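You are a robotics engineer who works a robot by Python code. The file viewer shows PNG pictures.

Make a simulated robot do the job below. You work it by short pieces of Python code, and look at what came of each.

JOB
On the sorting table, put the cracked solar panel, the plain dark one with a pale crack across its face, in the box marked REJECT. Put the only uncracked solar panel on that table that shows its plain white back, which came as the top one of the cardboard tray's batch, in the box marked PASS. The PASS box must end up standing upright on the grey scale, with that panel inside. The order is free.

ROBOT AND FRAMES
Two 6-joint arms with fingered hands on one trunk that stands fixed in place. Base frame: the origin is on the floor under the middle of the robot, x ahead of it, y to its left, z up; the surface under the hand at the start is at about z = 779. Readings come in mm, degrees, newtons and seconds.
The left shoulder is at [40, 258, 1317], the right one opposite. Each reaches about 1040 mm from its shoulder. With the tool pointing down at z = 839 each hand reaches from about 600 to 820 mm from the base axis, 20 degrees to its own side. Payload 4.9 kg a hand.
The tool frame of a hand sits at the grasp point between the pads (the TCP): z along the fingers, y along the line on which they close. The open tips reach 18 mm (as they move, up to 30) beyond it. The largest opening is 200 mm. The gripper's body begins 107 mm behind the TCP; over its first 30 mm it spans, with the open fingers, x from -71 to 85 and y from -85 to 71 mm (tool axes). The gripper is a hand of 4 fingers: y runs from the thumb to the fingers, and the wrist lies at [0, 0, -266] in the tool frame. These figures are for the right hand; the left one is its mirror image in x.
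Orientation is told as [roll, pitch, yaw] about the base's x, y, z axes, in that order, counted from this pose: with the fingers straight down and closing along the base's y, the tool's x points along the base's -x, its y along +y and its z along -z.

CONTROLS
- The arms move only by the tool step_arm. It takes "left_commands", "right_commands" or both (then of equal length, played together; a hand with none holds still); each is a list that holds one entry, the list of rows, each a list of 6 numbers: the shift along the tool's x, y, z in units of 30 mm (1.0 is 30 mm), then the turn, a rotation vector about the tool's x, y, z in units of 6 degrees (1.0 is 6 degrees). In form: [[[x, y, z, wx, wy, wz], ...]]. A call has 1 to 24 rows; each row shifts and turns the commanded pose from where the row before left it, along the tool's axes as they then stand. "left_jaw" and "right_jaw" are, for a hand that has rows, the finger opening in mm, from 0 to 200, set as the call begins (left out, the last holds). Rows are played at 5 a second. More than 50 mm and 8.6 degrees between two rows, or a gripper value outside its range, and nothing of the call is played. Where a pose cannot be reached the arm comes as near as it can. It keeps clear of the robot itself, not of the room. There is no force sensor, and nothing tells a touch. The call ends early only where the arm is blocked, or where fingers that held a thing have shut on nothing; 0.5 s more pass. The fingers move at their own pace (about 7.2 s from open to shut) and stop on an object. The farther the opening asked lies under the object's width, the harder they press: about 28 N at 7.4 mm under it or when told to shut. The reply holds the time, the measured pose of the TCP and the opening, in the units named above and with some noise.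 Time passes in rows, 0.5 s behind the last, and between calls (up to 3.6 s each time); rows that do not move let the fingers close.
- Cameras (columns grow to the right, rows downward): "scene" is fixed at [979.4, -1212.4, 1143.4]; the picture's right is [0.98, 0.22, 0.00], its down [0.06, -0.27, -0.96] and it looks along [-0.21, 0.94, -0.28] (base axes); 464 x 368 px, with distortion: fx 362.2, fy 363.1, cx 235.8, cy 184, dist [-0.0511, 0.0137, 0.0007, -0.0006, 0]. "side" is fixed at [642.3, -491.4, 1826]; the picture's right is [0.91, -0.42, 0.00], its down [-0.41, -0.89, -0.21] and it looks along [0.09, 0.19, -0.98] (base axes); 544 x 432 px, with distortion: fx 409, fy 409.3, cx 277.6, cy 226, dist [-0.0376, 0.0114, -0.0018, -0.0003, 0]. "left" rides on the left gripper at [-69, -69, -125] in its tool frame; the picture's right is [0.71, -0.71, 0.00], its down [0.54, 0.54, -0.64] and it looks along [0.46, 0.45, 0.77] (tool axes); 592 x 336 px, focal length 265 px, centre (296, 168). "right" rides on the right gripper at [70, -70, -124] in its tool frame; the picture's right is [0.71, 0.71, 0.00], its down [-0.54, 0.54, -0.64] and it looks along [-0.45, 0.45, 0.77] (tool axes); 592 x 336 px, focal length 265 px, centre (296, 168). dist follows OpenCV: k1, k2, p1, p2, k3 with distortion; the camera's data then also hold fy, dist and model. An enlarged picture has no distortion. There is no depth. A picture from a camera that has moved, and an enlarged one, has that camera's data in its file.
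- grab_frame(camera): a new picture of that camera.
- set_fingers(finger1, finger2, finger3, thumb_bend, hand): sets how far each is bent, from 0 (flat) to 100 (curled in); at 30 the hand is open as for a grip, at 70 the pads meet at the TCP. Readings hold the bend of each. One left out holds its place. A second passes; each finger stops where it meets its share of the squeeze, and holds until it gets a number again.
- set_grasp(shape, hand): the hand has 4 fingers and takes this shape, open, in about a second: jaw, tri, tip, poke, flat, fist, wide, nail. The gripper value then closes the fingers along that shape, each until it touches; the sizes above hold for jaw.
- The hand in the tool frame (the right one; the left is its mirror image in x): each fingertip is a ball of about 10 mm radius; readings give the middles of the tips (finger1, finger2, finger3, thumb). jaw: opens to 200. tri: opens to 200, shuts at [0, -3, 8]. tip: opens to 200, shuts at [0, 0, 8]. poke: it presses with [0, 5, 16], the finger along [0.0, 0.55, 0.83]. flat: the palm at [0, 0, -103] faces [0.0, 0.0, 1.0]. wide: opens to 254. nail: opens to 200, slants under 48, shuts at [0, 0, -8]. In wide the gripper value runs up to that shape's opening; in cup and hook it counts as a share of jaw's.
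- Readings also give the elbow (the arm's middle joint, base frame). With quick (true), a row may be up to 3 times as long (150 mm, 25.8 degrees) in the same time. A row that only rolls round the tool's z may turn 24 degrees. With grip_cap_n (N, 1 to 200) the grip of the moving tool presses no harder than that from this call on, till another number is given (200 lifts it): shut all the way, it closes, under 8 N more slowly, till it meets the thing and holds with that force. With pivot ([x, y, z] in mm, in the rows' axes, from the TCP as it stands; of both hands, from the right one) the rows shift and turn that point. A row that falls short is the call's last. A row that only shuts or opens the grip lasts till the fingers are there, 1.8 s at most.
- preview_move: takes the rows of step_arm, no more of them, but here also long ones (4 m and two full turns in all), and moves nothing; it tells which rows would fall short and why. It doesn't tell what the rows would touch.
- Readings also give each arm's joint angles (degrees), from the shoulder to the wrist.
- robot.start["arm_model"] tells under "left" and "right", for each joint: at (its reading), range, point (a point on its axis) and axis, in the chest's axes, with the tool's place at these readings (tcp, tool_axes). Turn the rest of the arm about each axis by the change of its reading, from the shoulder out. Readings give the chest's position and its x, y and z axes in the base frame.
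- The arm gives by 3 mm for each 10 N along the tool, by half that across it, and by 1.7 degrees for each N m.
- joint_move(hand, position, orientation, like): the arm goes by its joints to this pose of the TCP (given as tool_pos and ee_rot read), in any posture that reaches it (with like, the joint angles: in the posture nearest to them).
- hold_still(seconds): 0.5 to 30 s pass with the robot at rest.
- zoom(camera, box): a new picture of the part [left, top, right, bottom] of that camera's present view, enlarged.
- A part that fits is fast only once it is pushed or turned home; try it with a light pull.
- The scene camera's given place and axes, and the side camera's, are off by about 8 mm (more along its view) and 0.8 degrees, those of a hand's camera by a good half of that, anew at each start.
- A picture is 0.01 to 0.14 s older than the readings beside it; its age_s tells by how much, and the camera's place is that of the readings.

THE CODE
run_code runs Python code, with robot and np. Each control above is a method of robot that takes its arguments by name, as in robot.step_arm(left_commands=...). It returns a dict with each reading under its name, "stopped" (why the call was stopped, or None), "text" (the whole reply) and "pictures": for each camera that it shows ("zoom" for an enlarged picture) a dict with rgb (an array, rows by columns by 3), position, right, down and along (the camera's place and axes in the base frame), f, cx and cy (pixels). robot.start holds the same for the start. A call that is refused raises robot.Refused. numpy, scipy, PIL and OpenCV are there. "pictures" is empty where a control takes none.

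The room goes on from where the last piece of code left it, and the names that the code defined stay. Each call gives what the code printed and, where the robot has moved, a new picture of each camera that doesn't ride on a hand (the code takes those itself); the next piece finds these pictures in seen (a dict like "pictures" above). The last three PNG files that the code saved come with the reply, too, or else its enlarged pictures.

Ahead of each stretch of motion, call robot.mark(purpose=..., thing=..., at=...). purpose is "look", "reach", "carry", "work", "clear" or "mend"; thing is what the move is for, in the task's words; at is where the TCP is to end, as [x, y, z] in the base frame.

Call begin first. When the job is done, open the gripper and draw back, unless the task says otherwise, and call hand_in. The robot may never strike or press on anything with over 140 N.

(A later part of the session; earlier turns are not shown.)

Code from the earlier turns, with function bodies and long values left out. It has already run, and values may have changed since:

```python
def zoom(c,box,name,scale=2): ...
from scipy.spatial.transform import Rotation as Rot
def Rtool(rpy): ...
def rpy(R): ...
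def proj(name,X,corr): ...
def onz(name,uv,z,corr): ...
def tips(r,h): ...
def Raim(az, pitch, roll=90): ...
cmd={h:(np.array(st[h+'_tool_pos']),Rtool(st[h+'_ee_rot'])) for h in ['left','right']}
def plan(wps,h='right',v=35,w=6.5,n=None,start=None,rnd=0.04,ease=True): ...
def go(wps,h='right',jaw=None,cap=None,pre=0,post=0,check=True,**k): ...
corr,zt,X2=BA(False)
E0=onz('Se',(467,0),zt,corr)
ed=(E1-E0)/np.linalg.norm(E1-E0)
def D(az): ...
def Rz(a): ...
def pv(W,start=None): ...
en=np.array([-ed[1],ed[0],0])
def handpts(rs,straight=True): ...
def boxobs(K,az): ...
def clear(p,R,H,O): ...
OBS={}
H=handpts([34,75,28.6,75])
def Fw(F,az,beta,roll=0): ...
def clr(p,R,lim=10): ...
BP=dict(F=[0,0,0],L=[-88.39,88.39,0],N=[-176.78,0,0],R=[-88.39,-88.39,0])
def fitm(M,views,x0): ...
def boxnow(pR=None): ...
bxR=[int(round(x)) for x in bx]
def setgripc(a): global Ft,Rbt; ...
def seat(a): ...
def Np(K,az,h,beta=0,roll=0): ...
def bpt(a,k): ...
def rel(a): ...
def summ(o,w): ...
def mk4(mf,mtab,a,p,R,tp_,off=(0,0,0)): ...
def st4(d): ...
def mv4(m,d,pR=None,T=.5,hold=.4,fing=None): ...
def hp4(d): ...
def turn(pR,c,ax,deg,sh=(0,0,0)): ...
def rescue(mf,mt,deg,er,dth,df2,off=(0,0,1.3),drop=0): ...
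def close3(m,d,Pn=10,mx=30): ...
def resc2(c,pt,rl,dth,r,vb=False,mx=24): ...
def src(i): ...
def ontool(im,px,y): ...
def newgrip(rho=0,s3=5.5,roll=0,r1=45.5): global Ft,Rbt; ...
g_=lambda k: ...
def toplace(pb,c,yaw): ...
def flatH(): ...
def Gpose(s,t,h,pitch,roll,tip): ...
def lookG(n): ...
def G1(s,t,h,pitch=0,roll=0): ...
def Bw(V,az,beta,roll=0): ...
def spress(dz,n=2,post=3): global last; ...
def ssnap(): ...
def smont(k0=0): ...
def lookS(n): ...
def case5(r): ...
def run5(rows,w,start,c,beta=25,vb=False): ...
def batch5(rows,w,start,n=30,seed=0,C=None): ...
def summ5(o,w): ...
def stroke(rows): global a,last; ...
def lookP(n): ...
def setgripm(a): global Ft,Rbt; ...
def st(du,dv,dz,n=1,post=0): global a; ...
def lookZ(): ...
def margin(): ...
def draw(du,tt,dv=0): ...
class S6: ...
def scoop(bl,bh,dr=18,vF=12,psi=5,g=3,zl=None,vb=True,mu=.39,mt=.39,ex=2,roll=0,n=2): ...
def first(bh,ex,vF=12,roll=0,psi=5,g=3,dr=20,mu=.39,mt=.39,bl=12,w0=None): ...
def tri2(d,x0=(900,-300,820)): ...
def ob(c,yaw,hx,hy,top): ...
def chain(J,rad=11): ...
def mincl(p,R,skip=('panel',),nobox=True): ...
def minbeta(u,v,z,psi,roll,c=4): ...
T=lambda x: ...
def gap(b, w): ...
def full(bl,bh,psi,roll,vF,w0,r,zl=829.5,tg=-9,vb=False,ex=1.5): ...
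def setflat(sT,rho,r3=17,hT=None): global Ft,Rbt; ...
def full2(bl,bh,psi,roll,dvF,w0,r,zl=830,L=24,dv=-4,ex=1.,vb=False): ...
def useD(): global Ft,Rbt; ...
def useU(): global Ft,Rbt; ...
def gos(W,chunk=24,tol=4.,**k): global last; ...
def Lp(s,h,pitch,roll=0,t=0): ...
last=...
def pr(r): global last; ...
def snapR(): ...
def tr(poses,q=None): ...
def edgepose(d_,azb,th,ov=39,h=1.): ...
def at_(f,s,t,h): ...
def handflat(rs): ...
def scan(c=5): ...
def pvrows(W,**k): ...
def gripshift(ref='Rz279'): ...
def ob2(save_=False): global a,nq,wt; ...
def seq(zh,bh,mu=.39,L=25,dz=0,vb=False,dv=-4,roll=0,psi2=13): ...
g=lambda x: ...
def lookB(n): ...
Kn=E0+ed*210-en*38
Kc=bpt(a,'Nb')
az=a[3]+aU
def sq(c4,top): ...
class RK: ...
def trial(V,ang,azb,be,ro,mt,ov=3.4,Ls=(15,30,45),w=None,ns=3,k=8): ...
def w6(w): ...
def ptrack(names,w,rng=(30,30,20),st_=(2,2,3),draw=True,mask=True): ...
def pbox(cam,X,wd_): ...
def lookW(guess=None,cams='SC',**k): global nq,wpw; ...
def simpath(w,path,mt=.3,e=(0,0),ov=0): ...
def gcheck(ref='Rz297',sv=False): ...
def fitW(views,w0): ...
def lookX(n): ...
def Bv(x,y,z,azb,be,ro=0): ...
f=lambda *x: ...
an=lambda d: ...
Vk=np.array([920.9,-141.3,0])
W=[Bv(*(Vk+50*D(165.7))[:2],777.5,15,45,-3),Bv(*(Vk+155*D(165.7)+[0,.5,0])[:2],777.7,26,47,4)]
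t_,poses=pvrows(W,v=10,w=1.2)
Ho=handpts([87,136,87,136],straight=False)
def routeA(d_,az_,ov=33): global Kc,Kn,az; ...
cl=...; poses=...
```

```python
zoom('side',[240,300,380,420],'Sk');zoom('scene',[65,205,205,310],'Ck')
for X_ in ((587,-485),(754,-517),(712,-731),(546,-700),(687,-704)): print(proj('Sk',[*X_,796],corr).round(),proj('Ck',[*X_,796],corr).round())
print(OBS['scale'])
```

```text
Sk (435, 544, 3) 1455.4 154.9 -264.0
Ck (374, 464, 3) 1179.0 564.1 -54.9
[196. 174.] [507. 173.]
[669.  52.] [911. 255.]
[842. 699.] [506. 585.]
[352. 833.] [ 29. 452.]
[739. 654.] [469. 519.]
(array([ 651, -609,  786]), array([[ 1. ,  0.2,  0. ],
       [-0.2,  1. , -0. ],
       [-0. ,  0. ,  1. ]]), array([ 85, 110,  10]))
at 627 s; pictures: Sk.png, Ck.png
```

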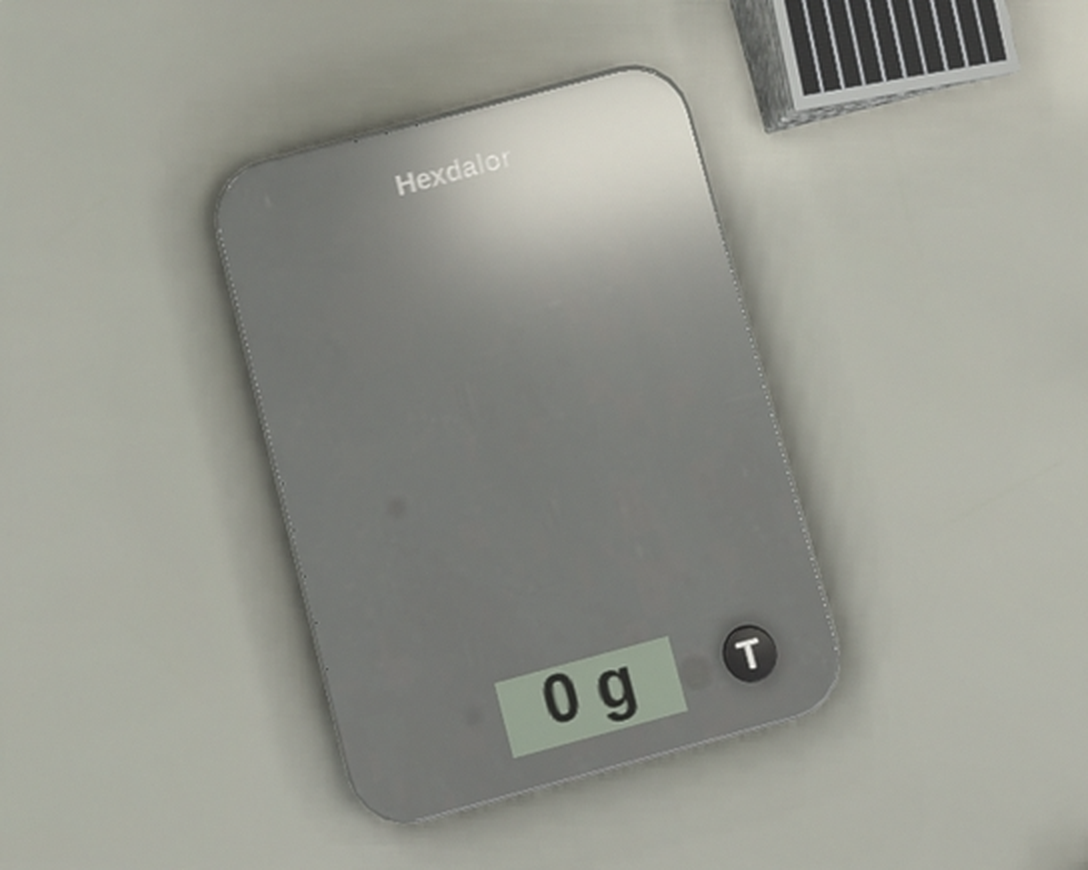

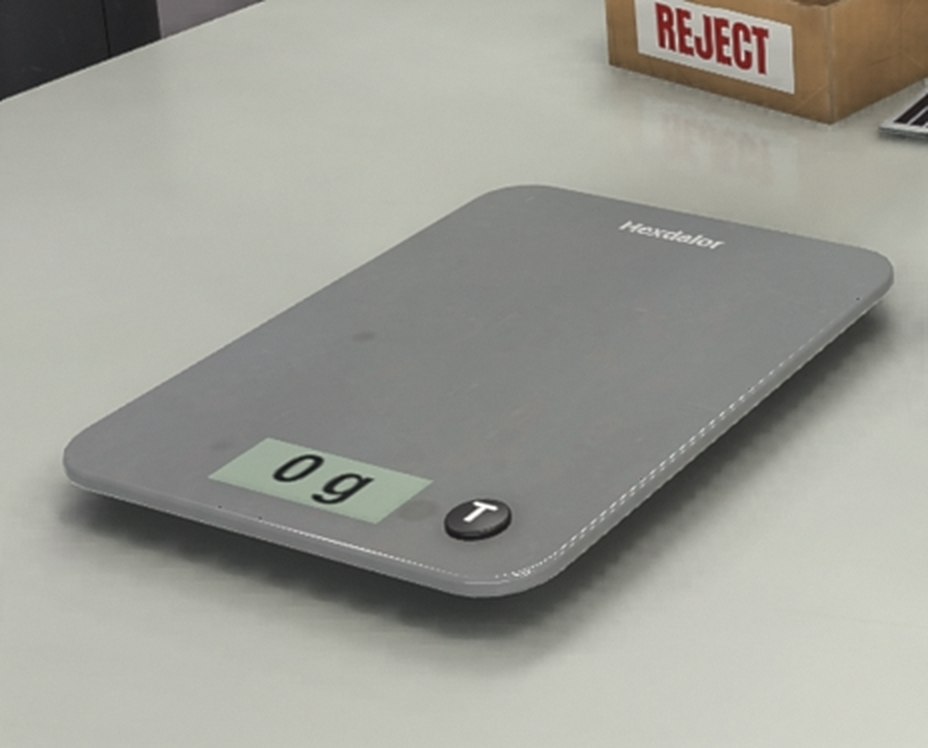

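```python
n0,n1=[onz('Sk',np.array(x,float),795,corr) for x in ((219,245),(345,775))];l0=onz('Sk',np.array((400,126.)),795,corr);tare=onz('Sk',np.array((749,654.)),797,corr);f0=onz('Sk',np.array((765,380.)),795,corr)
ea=(n1-n0)/np.linalg.norm(n1-n0);ei=np.array([-ea[1],ea[0],0]);C0=n0+ea*((l0-n0)@ea);C0[2]=796;azS=np.degrees(np.arctan2(ei[1],ei[0]));print(C0,azS,'width',(f0-C0)@ei,'tare',(tare-C0)@ei,(tare-C0)@ea)
OBS['scale']=(C0+85*ei+110*ea+[0,0,-10],Rz(azS),np.array([85,110,10]))
NbS=C0+94*ea-15*ei;FbS=NbS+176.8*ei;axS=D(azS+45)
def hinge(th,h=0):
    Q_=Rot.from_rotvec(axS*th,degrees=True);e=(Q_*Rot.from_euler('z',azS,degrees=True)).as_euler('ZYX',degrees=True);return Bw(FbS+[0,0,h],*e),FbS+Q_.apply(NbS-FbS),e
for th in (10,12,14,16):
    x,Nb_,e=hinge(th);print(th,e,Nb_,{k:bpt(boxnow(x),k)[2].round(1) for k in ('Fb','Rb','Lb')},clr(*x,15))
x,Nb_,e=hinge(13,12)
Wc=[Bw([777,-106,800],26,47,4),Bw([772,-190,868],18,39,4),Bw([755,-350,885],3,26,6),Bw([735,-540,850],-10,13,8),hinge(13,28)[0],x]
t_,poses=pvrows(Wc,v=22,w=2.4);print(t_,len(poses));Q,e=tr(poses)
for (p,R),q in list(zip(poses,Q))[::2]: print(p,q,clr(p,R,15))
```

```text
[ 588.7 -487.1  796. ] -10.77548712686467 width 170.24715790405347 tare 140.46248273278962 195.30771150673291
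10 [-10.3   7.1   7.1] [ 557.4 -578.2  817.7] {'Fb': np.float64(796.0), 'Rb': np.float64(796.0), 'Lb': np.float64(817.7)} {'scale/f1': 2.7, 'scale/box': -0.0, 'tab/f1': -0.9, 'tab/cam': -6.3}
12 [-10.1   8.5   8.5] [ 557.9 -578.9  822. ] {'Fb': np.float64(796.0), 'Rb': np.float64(796.0), 'Lb': np.float64(822.0)} {'scale/f1': 5.7, 'scale/box': -0.0, 'tab/f1': 5.0, 'tab/cam': -0.3}
14 [-9.9  9.8 10. ] [ 558.4 -579.7  826.2] {'Fb': np.float64(796.0), 'Rb': np.float64(796.0), 'Lb': np.float64(826.2)} {'scale/f1': 9.2, 'scale/box': 0.0, 'tab/f1': 10.8, 'tab/cam': 5.6}
16 [-9.6 11.2 11.5] [ 559.1 -580.6  830.5] {'Fb': np.float64(796.0), 'Rb': np.float64(796.0), 'Lb': np.float64(830.5)} {'scale/f1': 12.7, 'scale/box': -0.0, 'tab/cam': 11.6}
every row is in reach 29
[ 684.5 -151.   936.3] [  17.8   -5.     0.   102.9   46.2 -105.7  -74.2] {'tab/box': 6.2, 'panel/box': 6.5}
[ 683.4 -169.5  962.5] [  18.1   -2.1    0.   106.    49.3 -107.4  -70.6] {}
[ 672.3 -200.5  985.1] [  15.7    3.5    0.   111.5   52.6 -105.6  -66.5] {}
[ 660.2 -232.2 1000.6] [  12.5   10.5    0.   116.2   54.8 -100.8  -62.7] {}
[ 648.4 -262.7 1001.7] [  7.9  17.9   0.  119.6  54.5 -92.4 -59.9] {}
[ 636.8 -292.7  998.9] [  2.6  26.1   0.  122.1  52.6 -82.2 -56.4] {}
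[ 625.2 -322.8  995.9] [ -3.3  35.3   0.  123.9  49.  -70.9 -51. ] {}
[ 613.8 -353.7  991.5] [ -9.8  45.5   0.  125.1  42.5 -59.  -42.3] {}
[ 603.4 -388.8  979.5] [-17.5  56.1   0.  124.5  30.3 -46.5 -28.6] {}
[ 593.6 -426.7  962.5] [-25.3  64.7   0.  122.4  11.3 -37.7  -7.7] {}
[ 583.9 -464.9  945.1] [-31.6  69.8   0.  119.3  -9.5 -34.9  15.8] {}
[ 574.6 -503.   927.4] [-35.4  70.3   0.  115.2 -25.9 -34.5  33.2] {}
[ 567.6 -540.8  908.2] [-36.8  68.4   0.  109.6 -41.  -32.   46.3] {}
[ 563.  -574.   885.3] [-35.2  63.7   0.  102.8 -58.  -26.7  57.4] {}
[ 561.3 -586.2  868. ] [-32.9  59.3   0.   98.8 -68.7 -23.   62.6] {'scale/box': 12.0, 'tab/cam': 14.6}
at 627 s; pictures: scene, side
```

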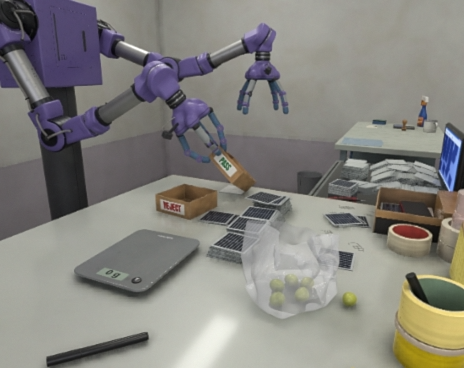

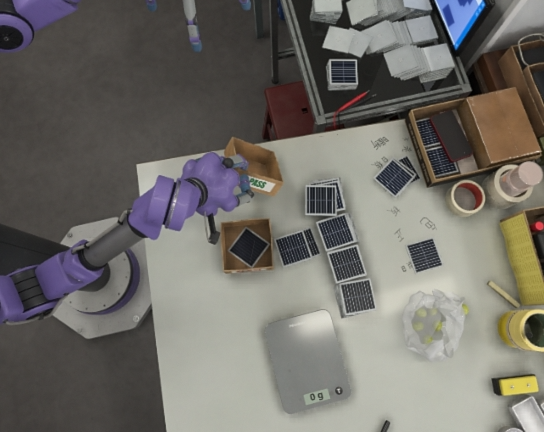

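```python
NbS=C0+97*ea-15*ei;FbS=NbS+176.8*ei;axS=D(azS+135)
for th in (12,13,14):
    x,Nb_,e=hinge(th);print(th,e,Nb_,{k:bpt(boxnow(x),k)[2].round(1) for k in ('Fb','Rb','Lb')},clr(*x,15))
f1t=np.array([40.7,-1,8.5])
def rolloff(x0):
    b0=x0[0]+x0[1]@f1t;bE=NbS-5*ei;bE[2]=793.5;W=[]
    for k,pt,ro in ((.3,30,-4),(.65,43,-2),(1,55,0)):
        R=Raim(azS,pt,0);R=Rot.from_rotvec(D(azS)*ro,degrees=True).as_matrix()@R;W.append((b0+(bE-b0)*k-R@f1t,R))
    return W
x=hinge(13)[0];print(x[0]+x[1]@f1t,rpy(x[1]))
Wc=[Bw([777,-106,800],26,47,4),Bw([772,-190,868],18,39,2),Bw([755,-350,885],3,26,-2),Bw([735,-540,850],-10,13,-8),hinge(13,28)[0],hinge(13,10)[0]]
Wr_=rolloff(x);t_,poses=pvrows(Wc+[x]+Wr_,v=22,w=2.4);print(t_,len(poses));Q,e=tr(poses);print(e)
for (p,R),q in list(zip(poses,Q))[::2]+[(poses[-1],Q[-1])]: print(p,q,{k:v for k,v in clr(p,R,15).items() if 'box' not in k})
Hr=handpts([41,43,43,43],straight=False);del Hr['f1']
for w_,th in zip(Wr_,(9,5,2)):
    Q_=Rot.from_rotvec(axS*th,degrees=True).as_matrix();print(clear(*w_,Hr,[(FbS+Q_@(c-FbS),Q_@R,h) for c,R,h in boxobs(NbS,azS)]))
```

```text
12 [-11.4   8.5  -8.5] [ 558. -578.  822.] {'Fb': np.float64(796.0), 'Rb': np.float64(822.0), 'Lb': np.float64(796.0)} {'scale/f1': 6.1, 'scale/box': -0.0, 'tab/f1': 5.2}
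13 [-11.5   9.2  -9.3] [ 558.4 -577.8  824.1] {'Fb': np.float64(796.0), 'Rb': np.float64(824.1), 'Lb': np.float64(796.0)} {'scale/f1': 7.8, 'scale/box': -0.0, 'tab/f1': 8.2}
14 [-11.6   9.8 -10. ] [ 558.9 -577.5  826.2] {'Fb': np.float64(796.0), 'Rb': np.float64(826.2), 'Lb': np.float64(796.0)} {'scale/f1': 9.6, 'scale/box': 0.0, 'tab/f1': 11.1}
[ 560.1 -580.1  815.3] [-25.  -73.1  15.4]
every row is in reach 45
1.0961544180395383e-11
[ 683.3 -152.3  935.7] [  17.4   -4.8    0.   103.2   46.1 -105.4  -74.3] {}
[ 680.4 -173.   961.7] [  17.3   -1.7    0.   106.9   49.2 -106.7  -71.1] {}
[ 670.5 -203.5  985. ] [  15.2    3.8    0.   112.1   52.2 -105.   -67.7] {}
[ 657.6 -236.7  998.1] [ 11.5  10.9   0.  116.9  53.7 -99.5 -65. ] {}
[ 644.6 -269.8 1000.3] [  6.4  19.    0.  120.6  52.9 -90.5 -62.8] {}
[ 631.6 -302.9  997.6] [  0.5  28.    0.  123.3  50.1 -79.4 -59.6] {}
[ 618.9 -336.4  992.8] [ -6.1  38.2   0.  125.   44.8 -67.  -54. ] {}
[ 607.4 -371.6  983.2] [-13.5  48.6   0.  125.3  35.4 -54.5 -44.7] {}
[ 597.2 -409.   967.8] [-20.9  57.4   0.  123.9  20.7 -44.3 -30.6] {}
[ 587.6 -447.2  950.1] [-27.3  63.1   0.  121.3   2.6 -38.5 -13. ] {}
[ 578.6 -485.4  931.7] [-31.7  65.    0.  117.5 -14.5 -36.1   2.9] {}
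[ 571.3 -522.6  911.9] [-33.7  63.9   0.  112.5 -29.  -33.5  14.3] {}
[ 566.5 -553.8  889.5] [-33.1  60.3   0.  106.9 -41.1 -29.4  21. ] {}
[ 564.9 -570.6  867.8] [-31.3  56.7   0.  102.8 -45.7 -25.5  20.8] {}
[ 566.  -575.4  855.7] [-30.   56.1   0.  102.  -36.2 -24.1  11.5] {'scale/f1': 8.1, 'tab/f1': 11.9}
[ 568.1 -576.9  851.3] [-29.1  57.7   0.  102.9 -19.5 -25.5  -1. ] {'scale/f1': 5.6, 'tab/f1': 9.7}
[ 570.2 -578.1  848.3] [-27.9  59.4   0.  103.5  -3.2 -28.1 -12.3] {'scale/f1': 5.0, 'tab/f1': 9.4}
[ 572.1 -579.1  844.7] [-26.1  60.6   0.  103.6  11.7 -31.3 -22.7] {'scale/f1': 4.8, 'tab/f1': 8.9}
[ 573.9 -580.   840.7] [-23.6  60.9   0.  103.1  25.4 -35.3 -32.2] {'scale/f1': 5.2, 'tab/f1': 8.3}
[ 575.5 -580.9  836.3] [-20.5  60.4   0.  102.   37.3 -40.6 -40.2] {'scale/f1': 6.2, 'tab/f1': 7.7}
[ 577.  -581.7  831.6] [-16.8  59.    0.  100.4  47.1 -47.  -46.6] {'scale/f1': 7.7, 'scale/f2': 13.8, 'tab/f1': 5.3}
[ 578.3 -582.5  826.7] [-12.7  57.    0.   98.2  54.9 -54.4 -51.1] {'scale/f1': 9.1, 'scale/f2': 8.5, 'scale/f4': 14.0, 'tab/f1': 2.5}
[ 579.  -583.   823.8] [-10.1  55.6   0.   96.7  58.5 -59.  -52.9] {'scale/f1': 9.9, 'scale/f2': 5.4, 'scale/f4': 10.8, 'tab/f1': 0.9}
[ 579.  -583.   823.8] [-10.1  55.6   0.   96.7  58.5 -59.  -52.9] {'scale/f1': 9.9, 'scale/f2': 5.4, 'scale/f4': 10.8, 'tab/f1': 0.9}
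{'f2': 7.3, 'f4': 8.4}
{'f2': 3.3, 'f4': 2.9}
{'f2': 0.8, 'f4': 0.0}
at 627 s; pictures: scene, side
```

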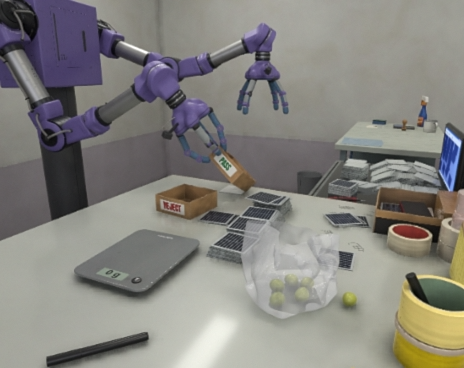

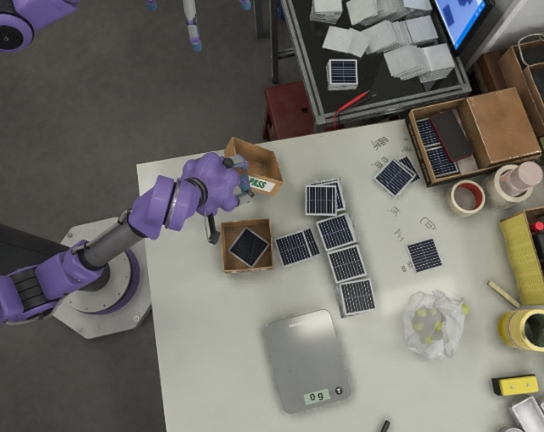

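```python
robot.mark(purpose='carry',thing='PASS box, onto the grey scale',at=[float(v) for v in Wr_[-1][0]])
gos(Wc,v=22,w=2.4,chunk=16);print(gripshift('Rz297'))
def lookK(n,pred=True):
    zoom('side',[225,300,365,412],'Sp%d'%n);zoom('scene',[70,195,205,303],'Cp%d'%n);zoom('right',bxR,'Rz%d'%n);a=boxnow()
    if pred:
        for m in ('Sp%d'%n,'Cp%d'%n): print(m,{k:proj(m,bpt(a,k),corr).round().tolist() for k in BP})
lookK(312)
```

```text
t 630.1 stop None pos [616.0, -347.4, 991.6] rot [1.3, -57.0, 4.6] gap 28.9 bend [57.0, 61.0, 64.0, 65.0]
  q [-8.7, 42.0, 0.0, 125.5, 42.2, -62.6, -50.9] tips [[40.7, -1.2, 8.3], [-0.7, 26.3, 13.7], [-17.9, 1.0, 12.6], [-0.2, -17.8, 6.4]]
  cmd [ 614.3 -347.6  992.1] [  1.2 -57.    4.6]
   ["right joints allow a turn about the tool's z of: [220.0, -120.0]"]
t 633.2 stop None pos [563.5, -575.1, 865.8] rot [-25.2, -73.2, 15.5] gap 28.9 bend [57.0, 61.0, 64.0, 65.0]
  q [-30.8, 54.8, 0.0, 101.2, -53.7, -24.8, 26.2] tips [[40.7, -1.2, 8.3], [-0.7, 26.3, 13.7], [-17.9, 1.0, 12.6], [-0.2, -17.8, 6.4]]
  cmd [ 563.6 -574.5  866.3] [-25.  -73.1  15.4]
   ["right joints allow a turn about the tool's z of: [140.0, -200.0]"]
(-1, 2, 0.99)
Sp312 (435, 544, 3) 1561.8 204.5 -283.0
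Cp312 (374, 464, 3) 1224.2 567.9 -35.1
Rz312 (336, 592, 3) 523.0 258.5 233.1
Sp312 {'F': [904.0, 351.0], 'L': [546.0, 132.0], 'N': [337.0, 502.0], 'R': [711.0, 738.0], 'Fb': [864.0, 372.0], 'Lb': [523.0, 163.0], 'Nb': [323.0, 516.0], 'Rb': [679.0, 741.0]}
Cp312 {'F': [759.0, 251.0], 'L': [675.0, 108.0], 'N': [285.0, 74.0], 'R': [310.0, 223.0], 'Fb': [728.0, 409.0], 'Lb': [649.0, 246.0], 'Nb': [263.0, 222.0], 'Rb': [284.0, 393.0]}
at 633 s; pictures: scene, side, Sp312.png, Cp312.png, Rz312.png
```

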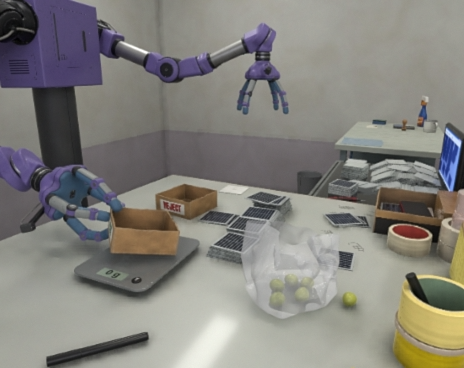

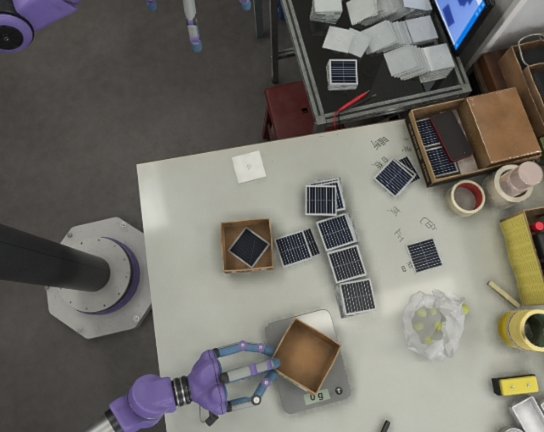

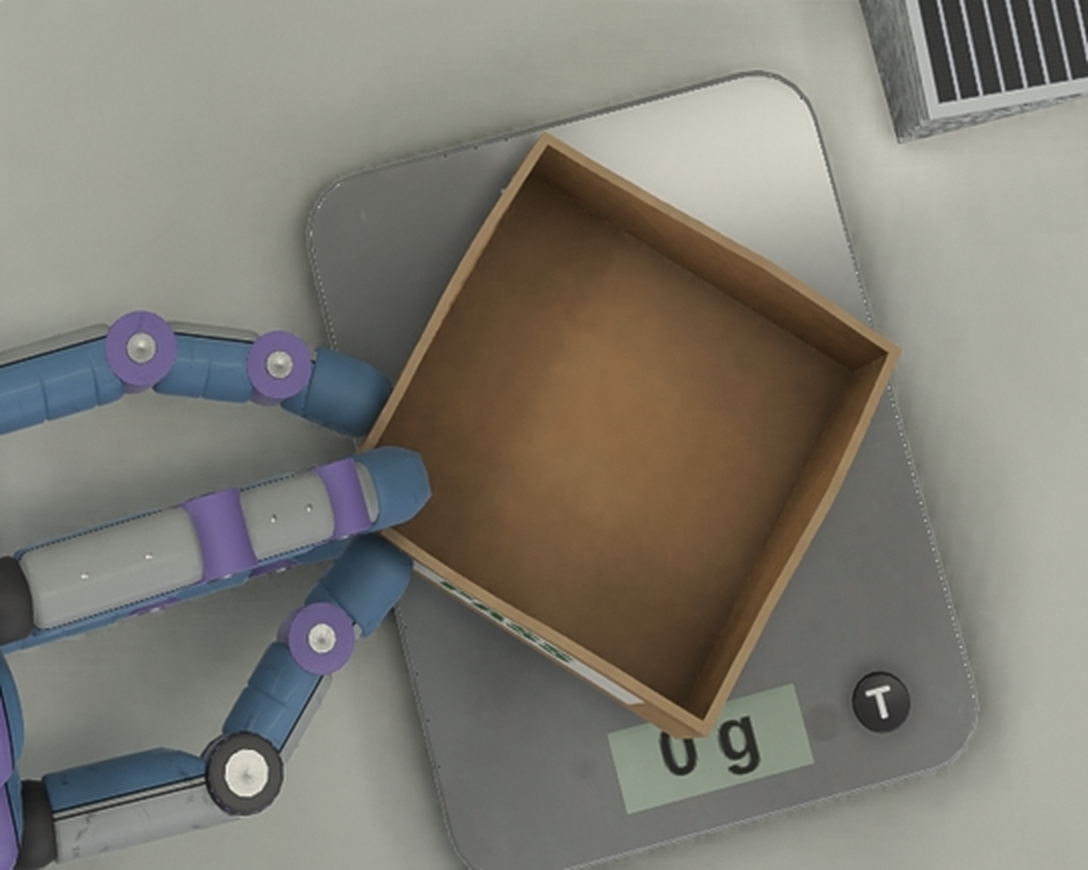

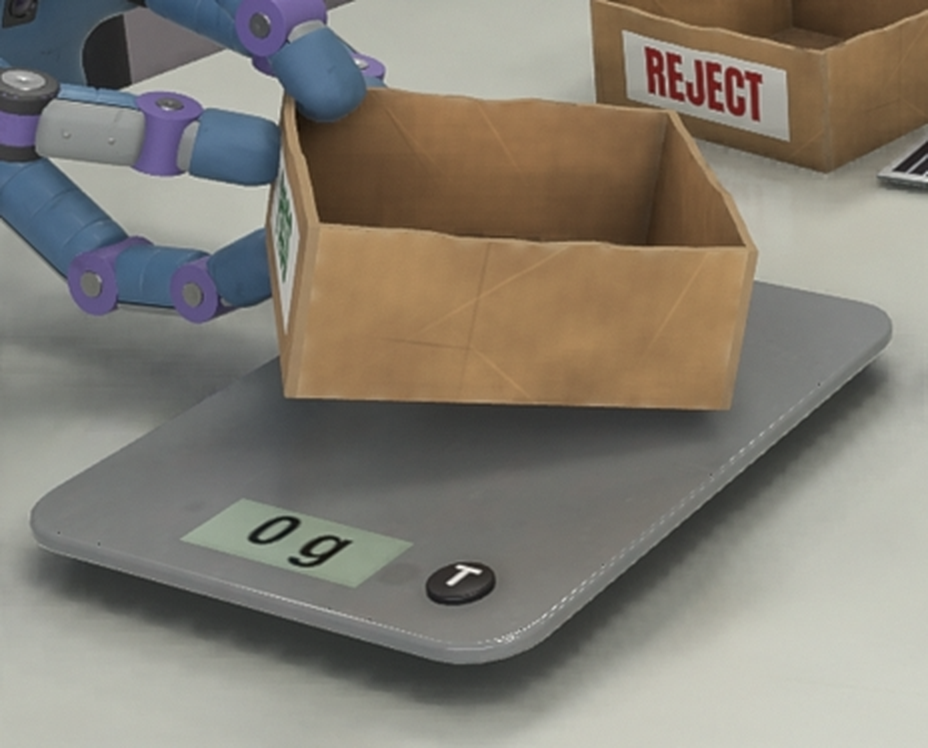

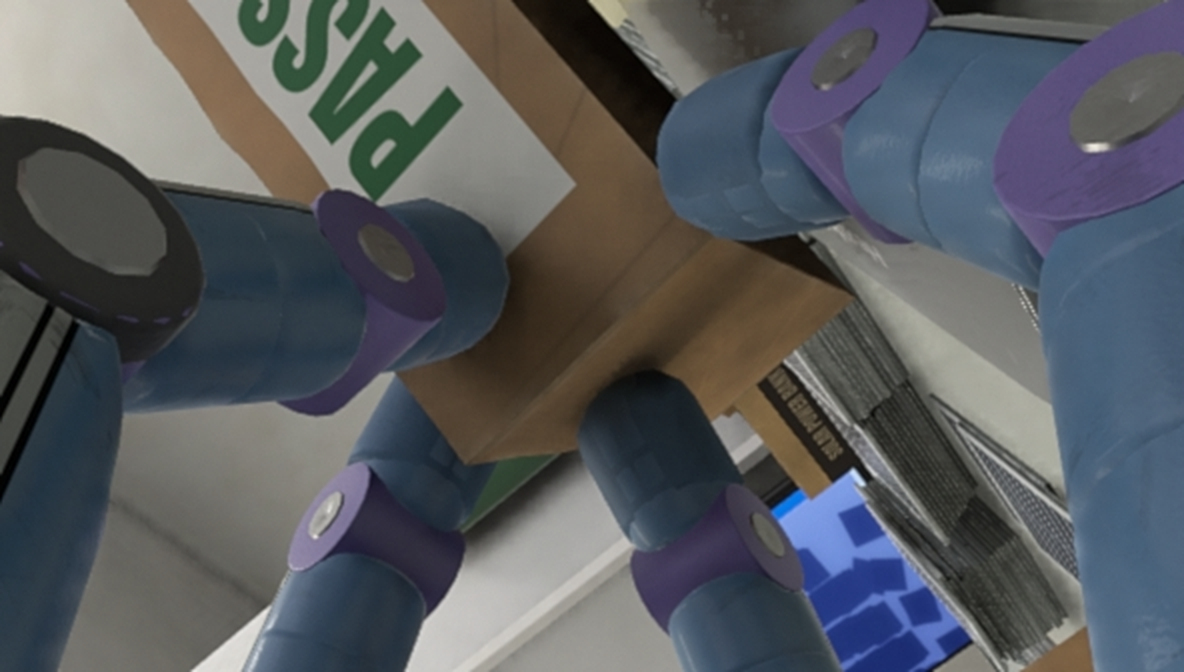

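```python
a,e=fitm(BP,{'Sp312':dict(F=(901,352),L=(545,133),R=(708,737),Rb=(677,741)),'Cp312':dict(F=(758,251),L=(678,111),R=(314,227),Fb=(730,409),Rb=(286,397))},boxnow());print(a,e,{k:bpt(a,k).round(1) for k in ('Nb','Fb','Lb')});seat(a);rel(a);setgripc(a)
x=hinge(13,0.3)[0];print(clr(*x,15))
gos([x],v=5,w=1)
t_=pr(robot.set_fingers(finger1=57.6,finger2=56.3,thumb_bend=56.3,finger3=57,hand='right'))
for i in range(3):
    if t_[2,0]<-38 and t_[3,1]<-40: break
    t_=pr(robot.hold_still(seconds=.5))
lookK(313,False)
```

```text
[-340.4 -334.8  854.2   -0.1    8.4   -9.2] 4.4 {'Nb': array([ 558.6, -578. ,  831.3]), 'Fb': array([ 729.8, -613.4,  805.3]), 'Lb': array([ 659.8, -509.8,  804.3])}
[array([  2.8,  -1.6, -56.5]), array([ 12. ,  24.9, -15.1]), array([13.7, -0.9,  1.3]), array([  6.1, -19.4, -16.1])] side gaps [np.float64(-0.8564808290255126), np.float64(-0.5867966503036186)]
N,Nb in tool [array([-15. ,   2.3,  -0.8]), array([34.7,  0.7,  4.9])] yaw,-rho,roll [-1.9 -6.5 -1.6]
Ft [-34.8  -4.3 174.9]
{'scale/f1': 10.7, 'scale/box': 0.3, 'tab/f1': 12.1}
t 634.3 stop None pos [563.4, -574.8, 858.6] rot [-25.1, -72.5, 15.7] gap 28.9 bend [57.0, 61.0, 64.0, 65.0]
  q [-30.4, 54.1, 0.0, 100.5, -54.7, -23.4, 25.6] tips [[40.7, -1.2, 8.3], [-0.7, 26.3, 13.7], [-17.9, 1.0, 12.6], [-0.2, -17.8, 6.4]]
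  cmd [ 563.9 -574.3  859.4] [-24.  -72.5  14.7]
   ["right joints allow a turn about the tool's z of: [140.0, -200.0]"]
635.4 [57.0, 56.0, 58.0, 56.0] [[42.4, 0.3, 8.0], [-0.1, 40.7, 13.3], [-37.7, 0.6, 13.2], [-0.5, -41.5, 6.9]]
635.9 [57.0, 56.0, 57.0, 56.0] [[42.4, 0.3, 8.0], [-0.1, 40.7, 13.3], [-39.8, 0.9, 12.6], [-0.5, -41.5, 6.9]]
Sp313 (435, 544, 3) 1561.8 204.5 -283.0
Cp313 (374, 464, 3) 1224.2 567.9 -35.1
Rz313 (336, 592, 3) 523.0 258.5 233.1
at 636 s; pictures: scene, side, Sp313.png, Cp313.png, Rz313.png
```

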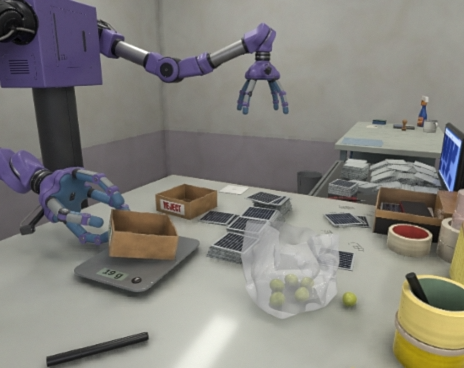

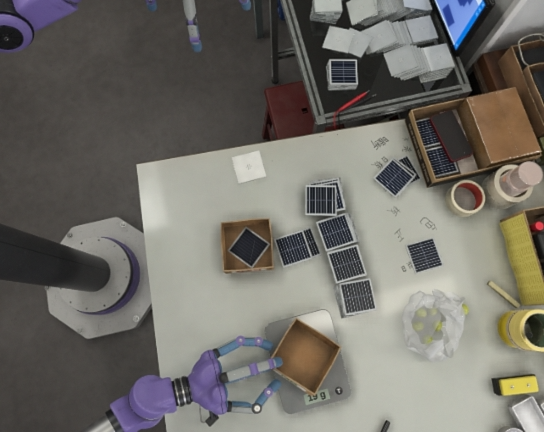

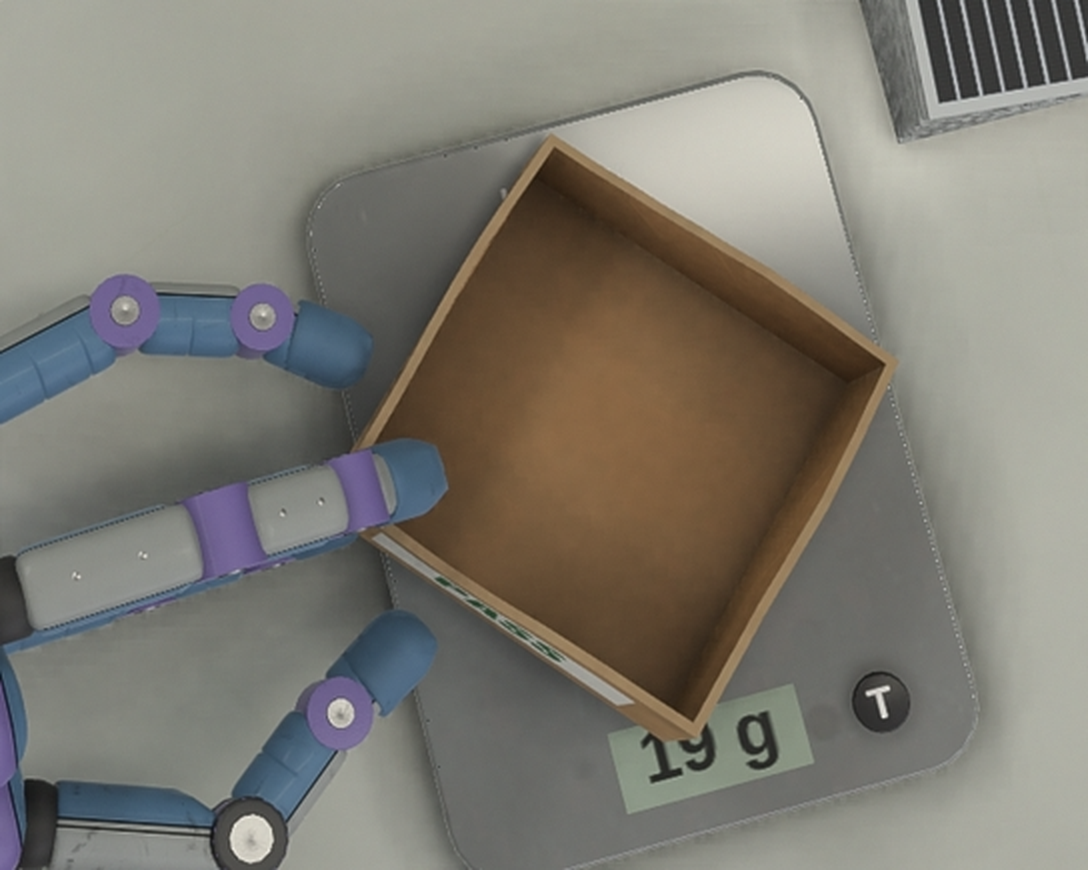

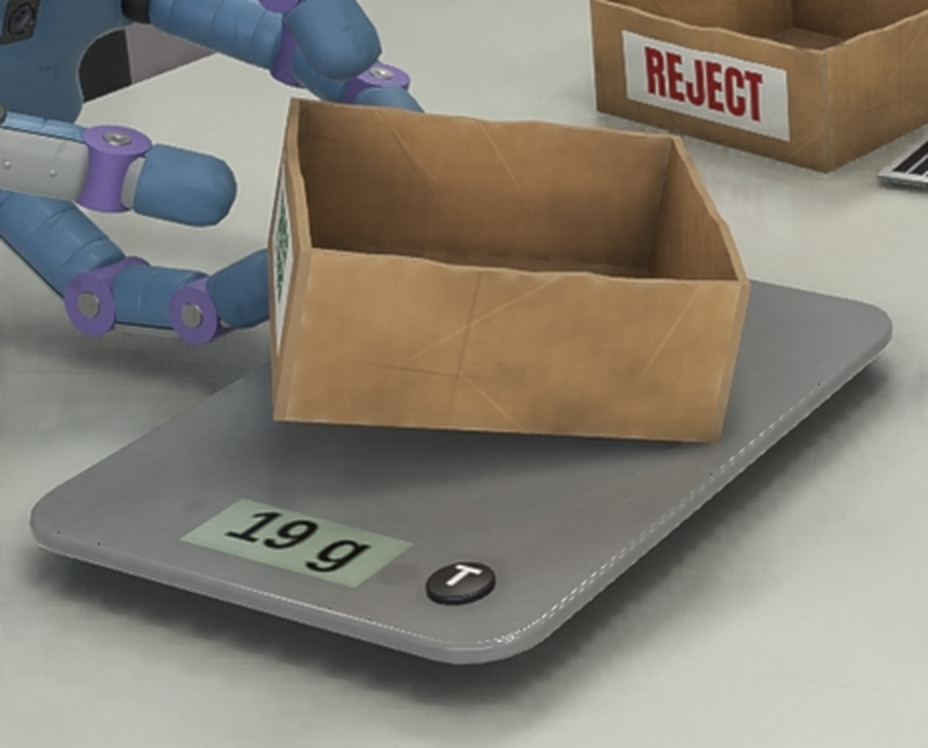

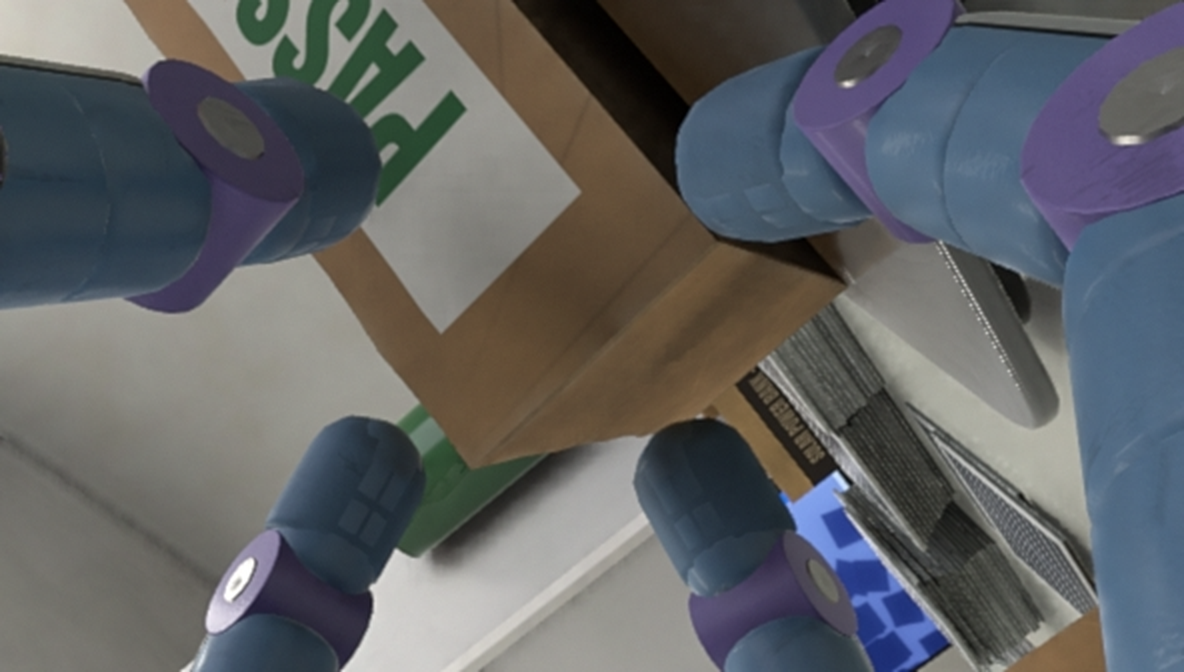

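```python
f1t=np.array([42.4,0.3,8.])
H.update({'f2':chain([(0,57,-107),(0,66,-46),(0,55,-8),(0,40.7,13.3)]),'f4':chain([(0,-57,-107),(0,-79,-48),(0,-58,-13),(0,-41.5,7)]),'f3':chain([(-57,0,-107),(-66,0,-46),(-55,0,-8),(-40,0,12.6)])});H.pop('box',None)
p,R=cmd['right'];b0=p+R@f1t;bE=NbS-4*ei;bE[2]=796.3;print(b0,bE);W=[]
for k,pt,ro in ((.3,29,-4),(.65,41,0),(1,53,3)):
    R_=Rot.from_rotvec(D(azS)*ro,degrees=True).as_matrix()@Raim(azS,pt,0);W.append((b0+(bE-b0)*k-R_@f1t,R_))
cl=[clr(*w_,12) for w_ in W];t_=pv(W);print(cl,t_)
if 'every row' in t_ and min(v for c in cl for v in c.values())>2.5:
    go(W,v=5,w=3.2,rnd=.03);print(tips(last,'right'));lookK(314,False)
```

```text
[ 559.1 -578.7  816.7] [ 551.9 -578.8  796.3]
[{'scale/f1': 6.6}, {'scale/f1': 5.0, 'tab/f1': 10.4}, {'scale/f1': 7.2, 'tab/f1': 4.2}] every row is in reach
t 639.4 stop None pos [579.8, -585.6, 828.4] rot [3.4, -37.1, -13.0] gap 45.9 bend [57.0, 55.0, 55.0, 56.0]
  q [-12.6, 58.7, 0.0, 96.5, 60.5, -52.2, -53.6] tips [[41.9, -0.6, 8.2], [-0.3, 45.6, 9.6], [-46.3, 1.6, 9.7], [-0.3, -43.4, 8.5]]
  cmd [ 580.  -586.2  828.1] [  3.8 -36.9 -13. ]
   ["right joints allow a turn about the tool's z of: [220.0, -110.0]"]
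[[ 552.  -579.3  796.6]
 [ 594.4 -541.7  823.1]
 [ 621.9 -593.1  848.7]
 [ 576.9 -628.9  819.8]]
Sp314 (435, 544, 3) 1561.8 204.5 -283.0
Cp314 (374, 464, 3) 1224.2 567.9 -35.1
Rz314 (336, 592, 3) 523.0 258.5 233.1
at 639 s; pictures: scene, side, Sp314.png, Cp314.png, Rz314.png
```

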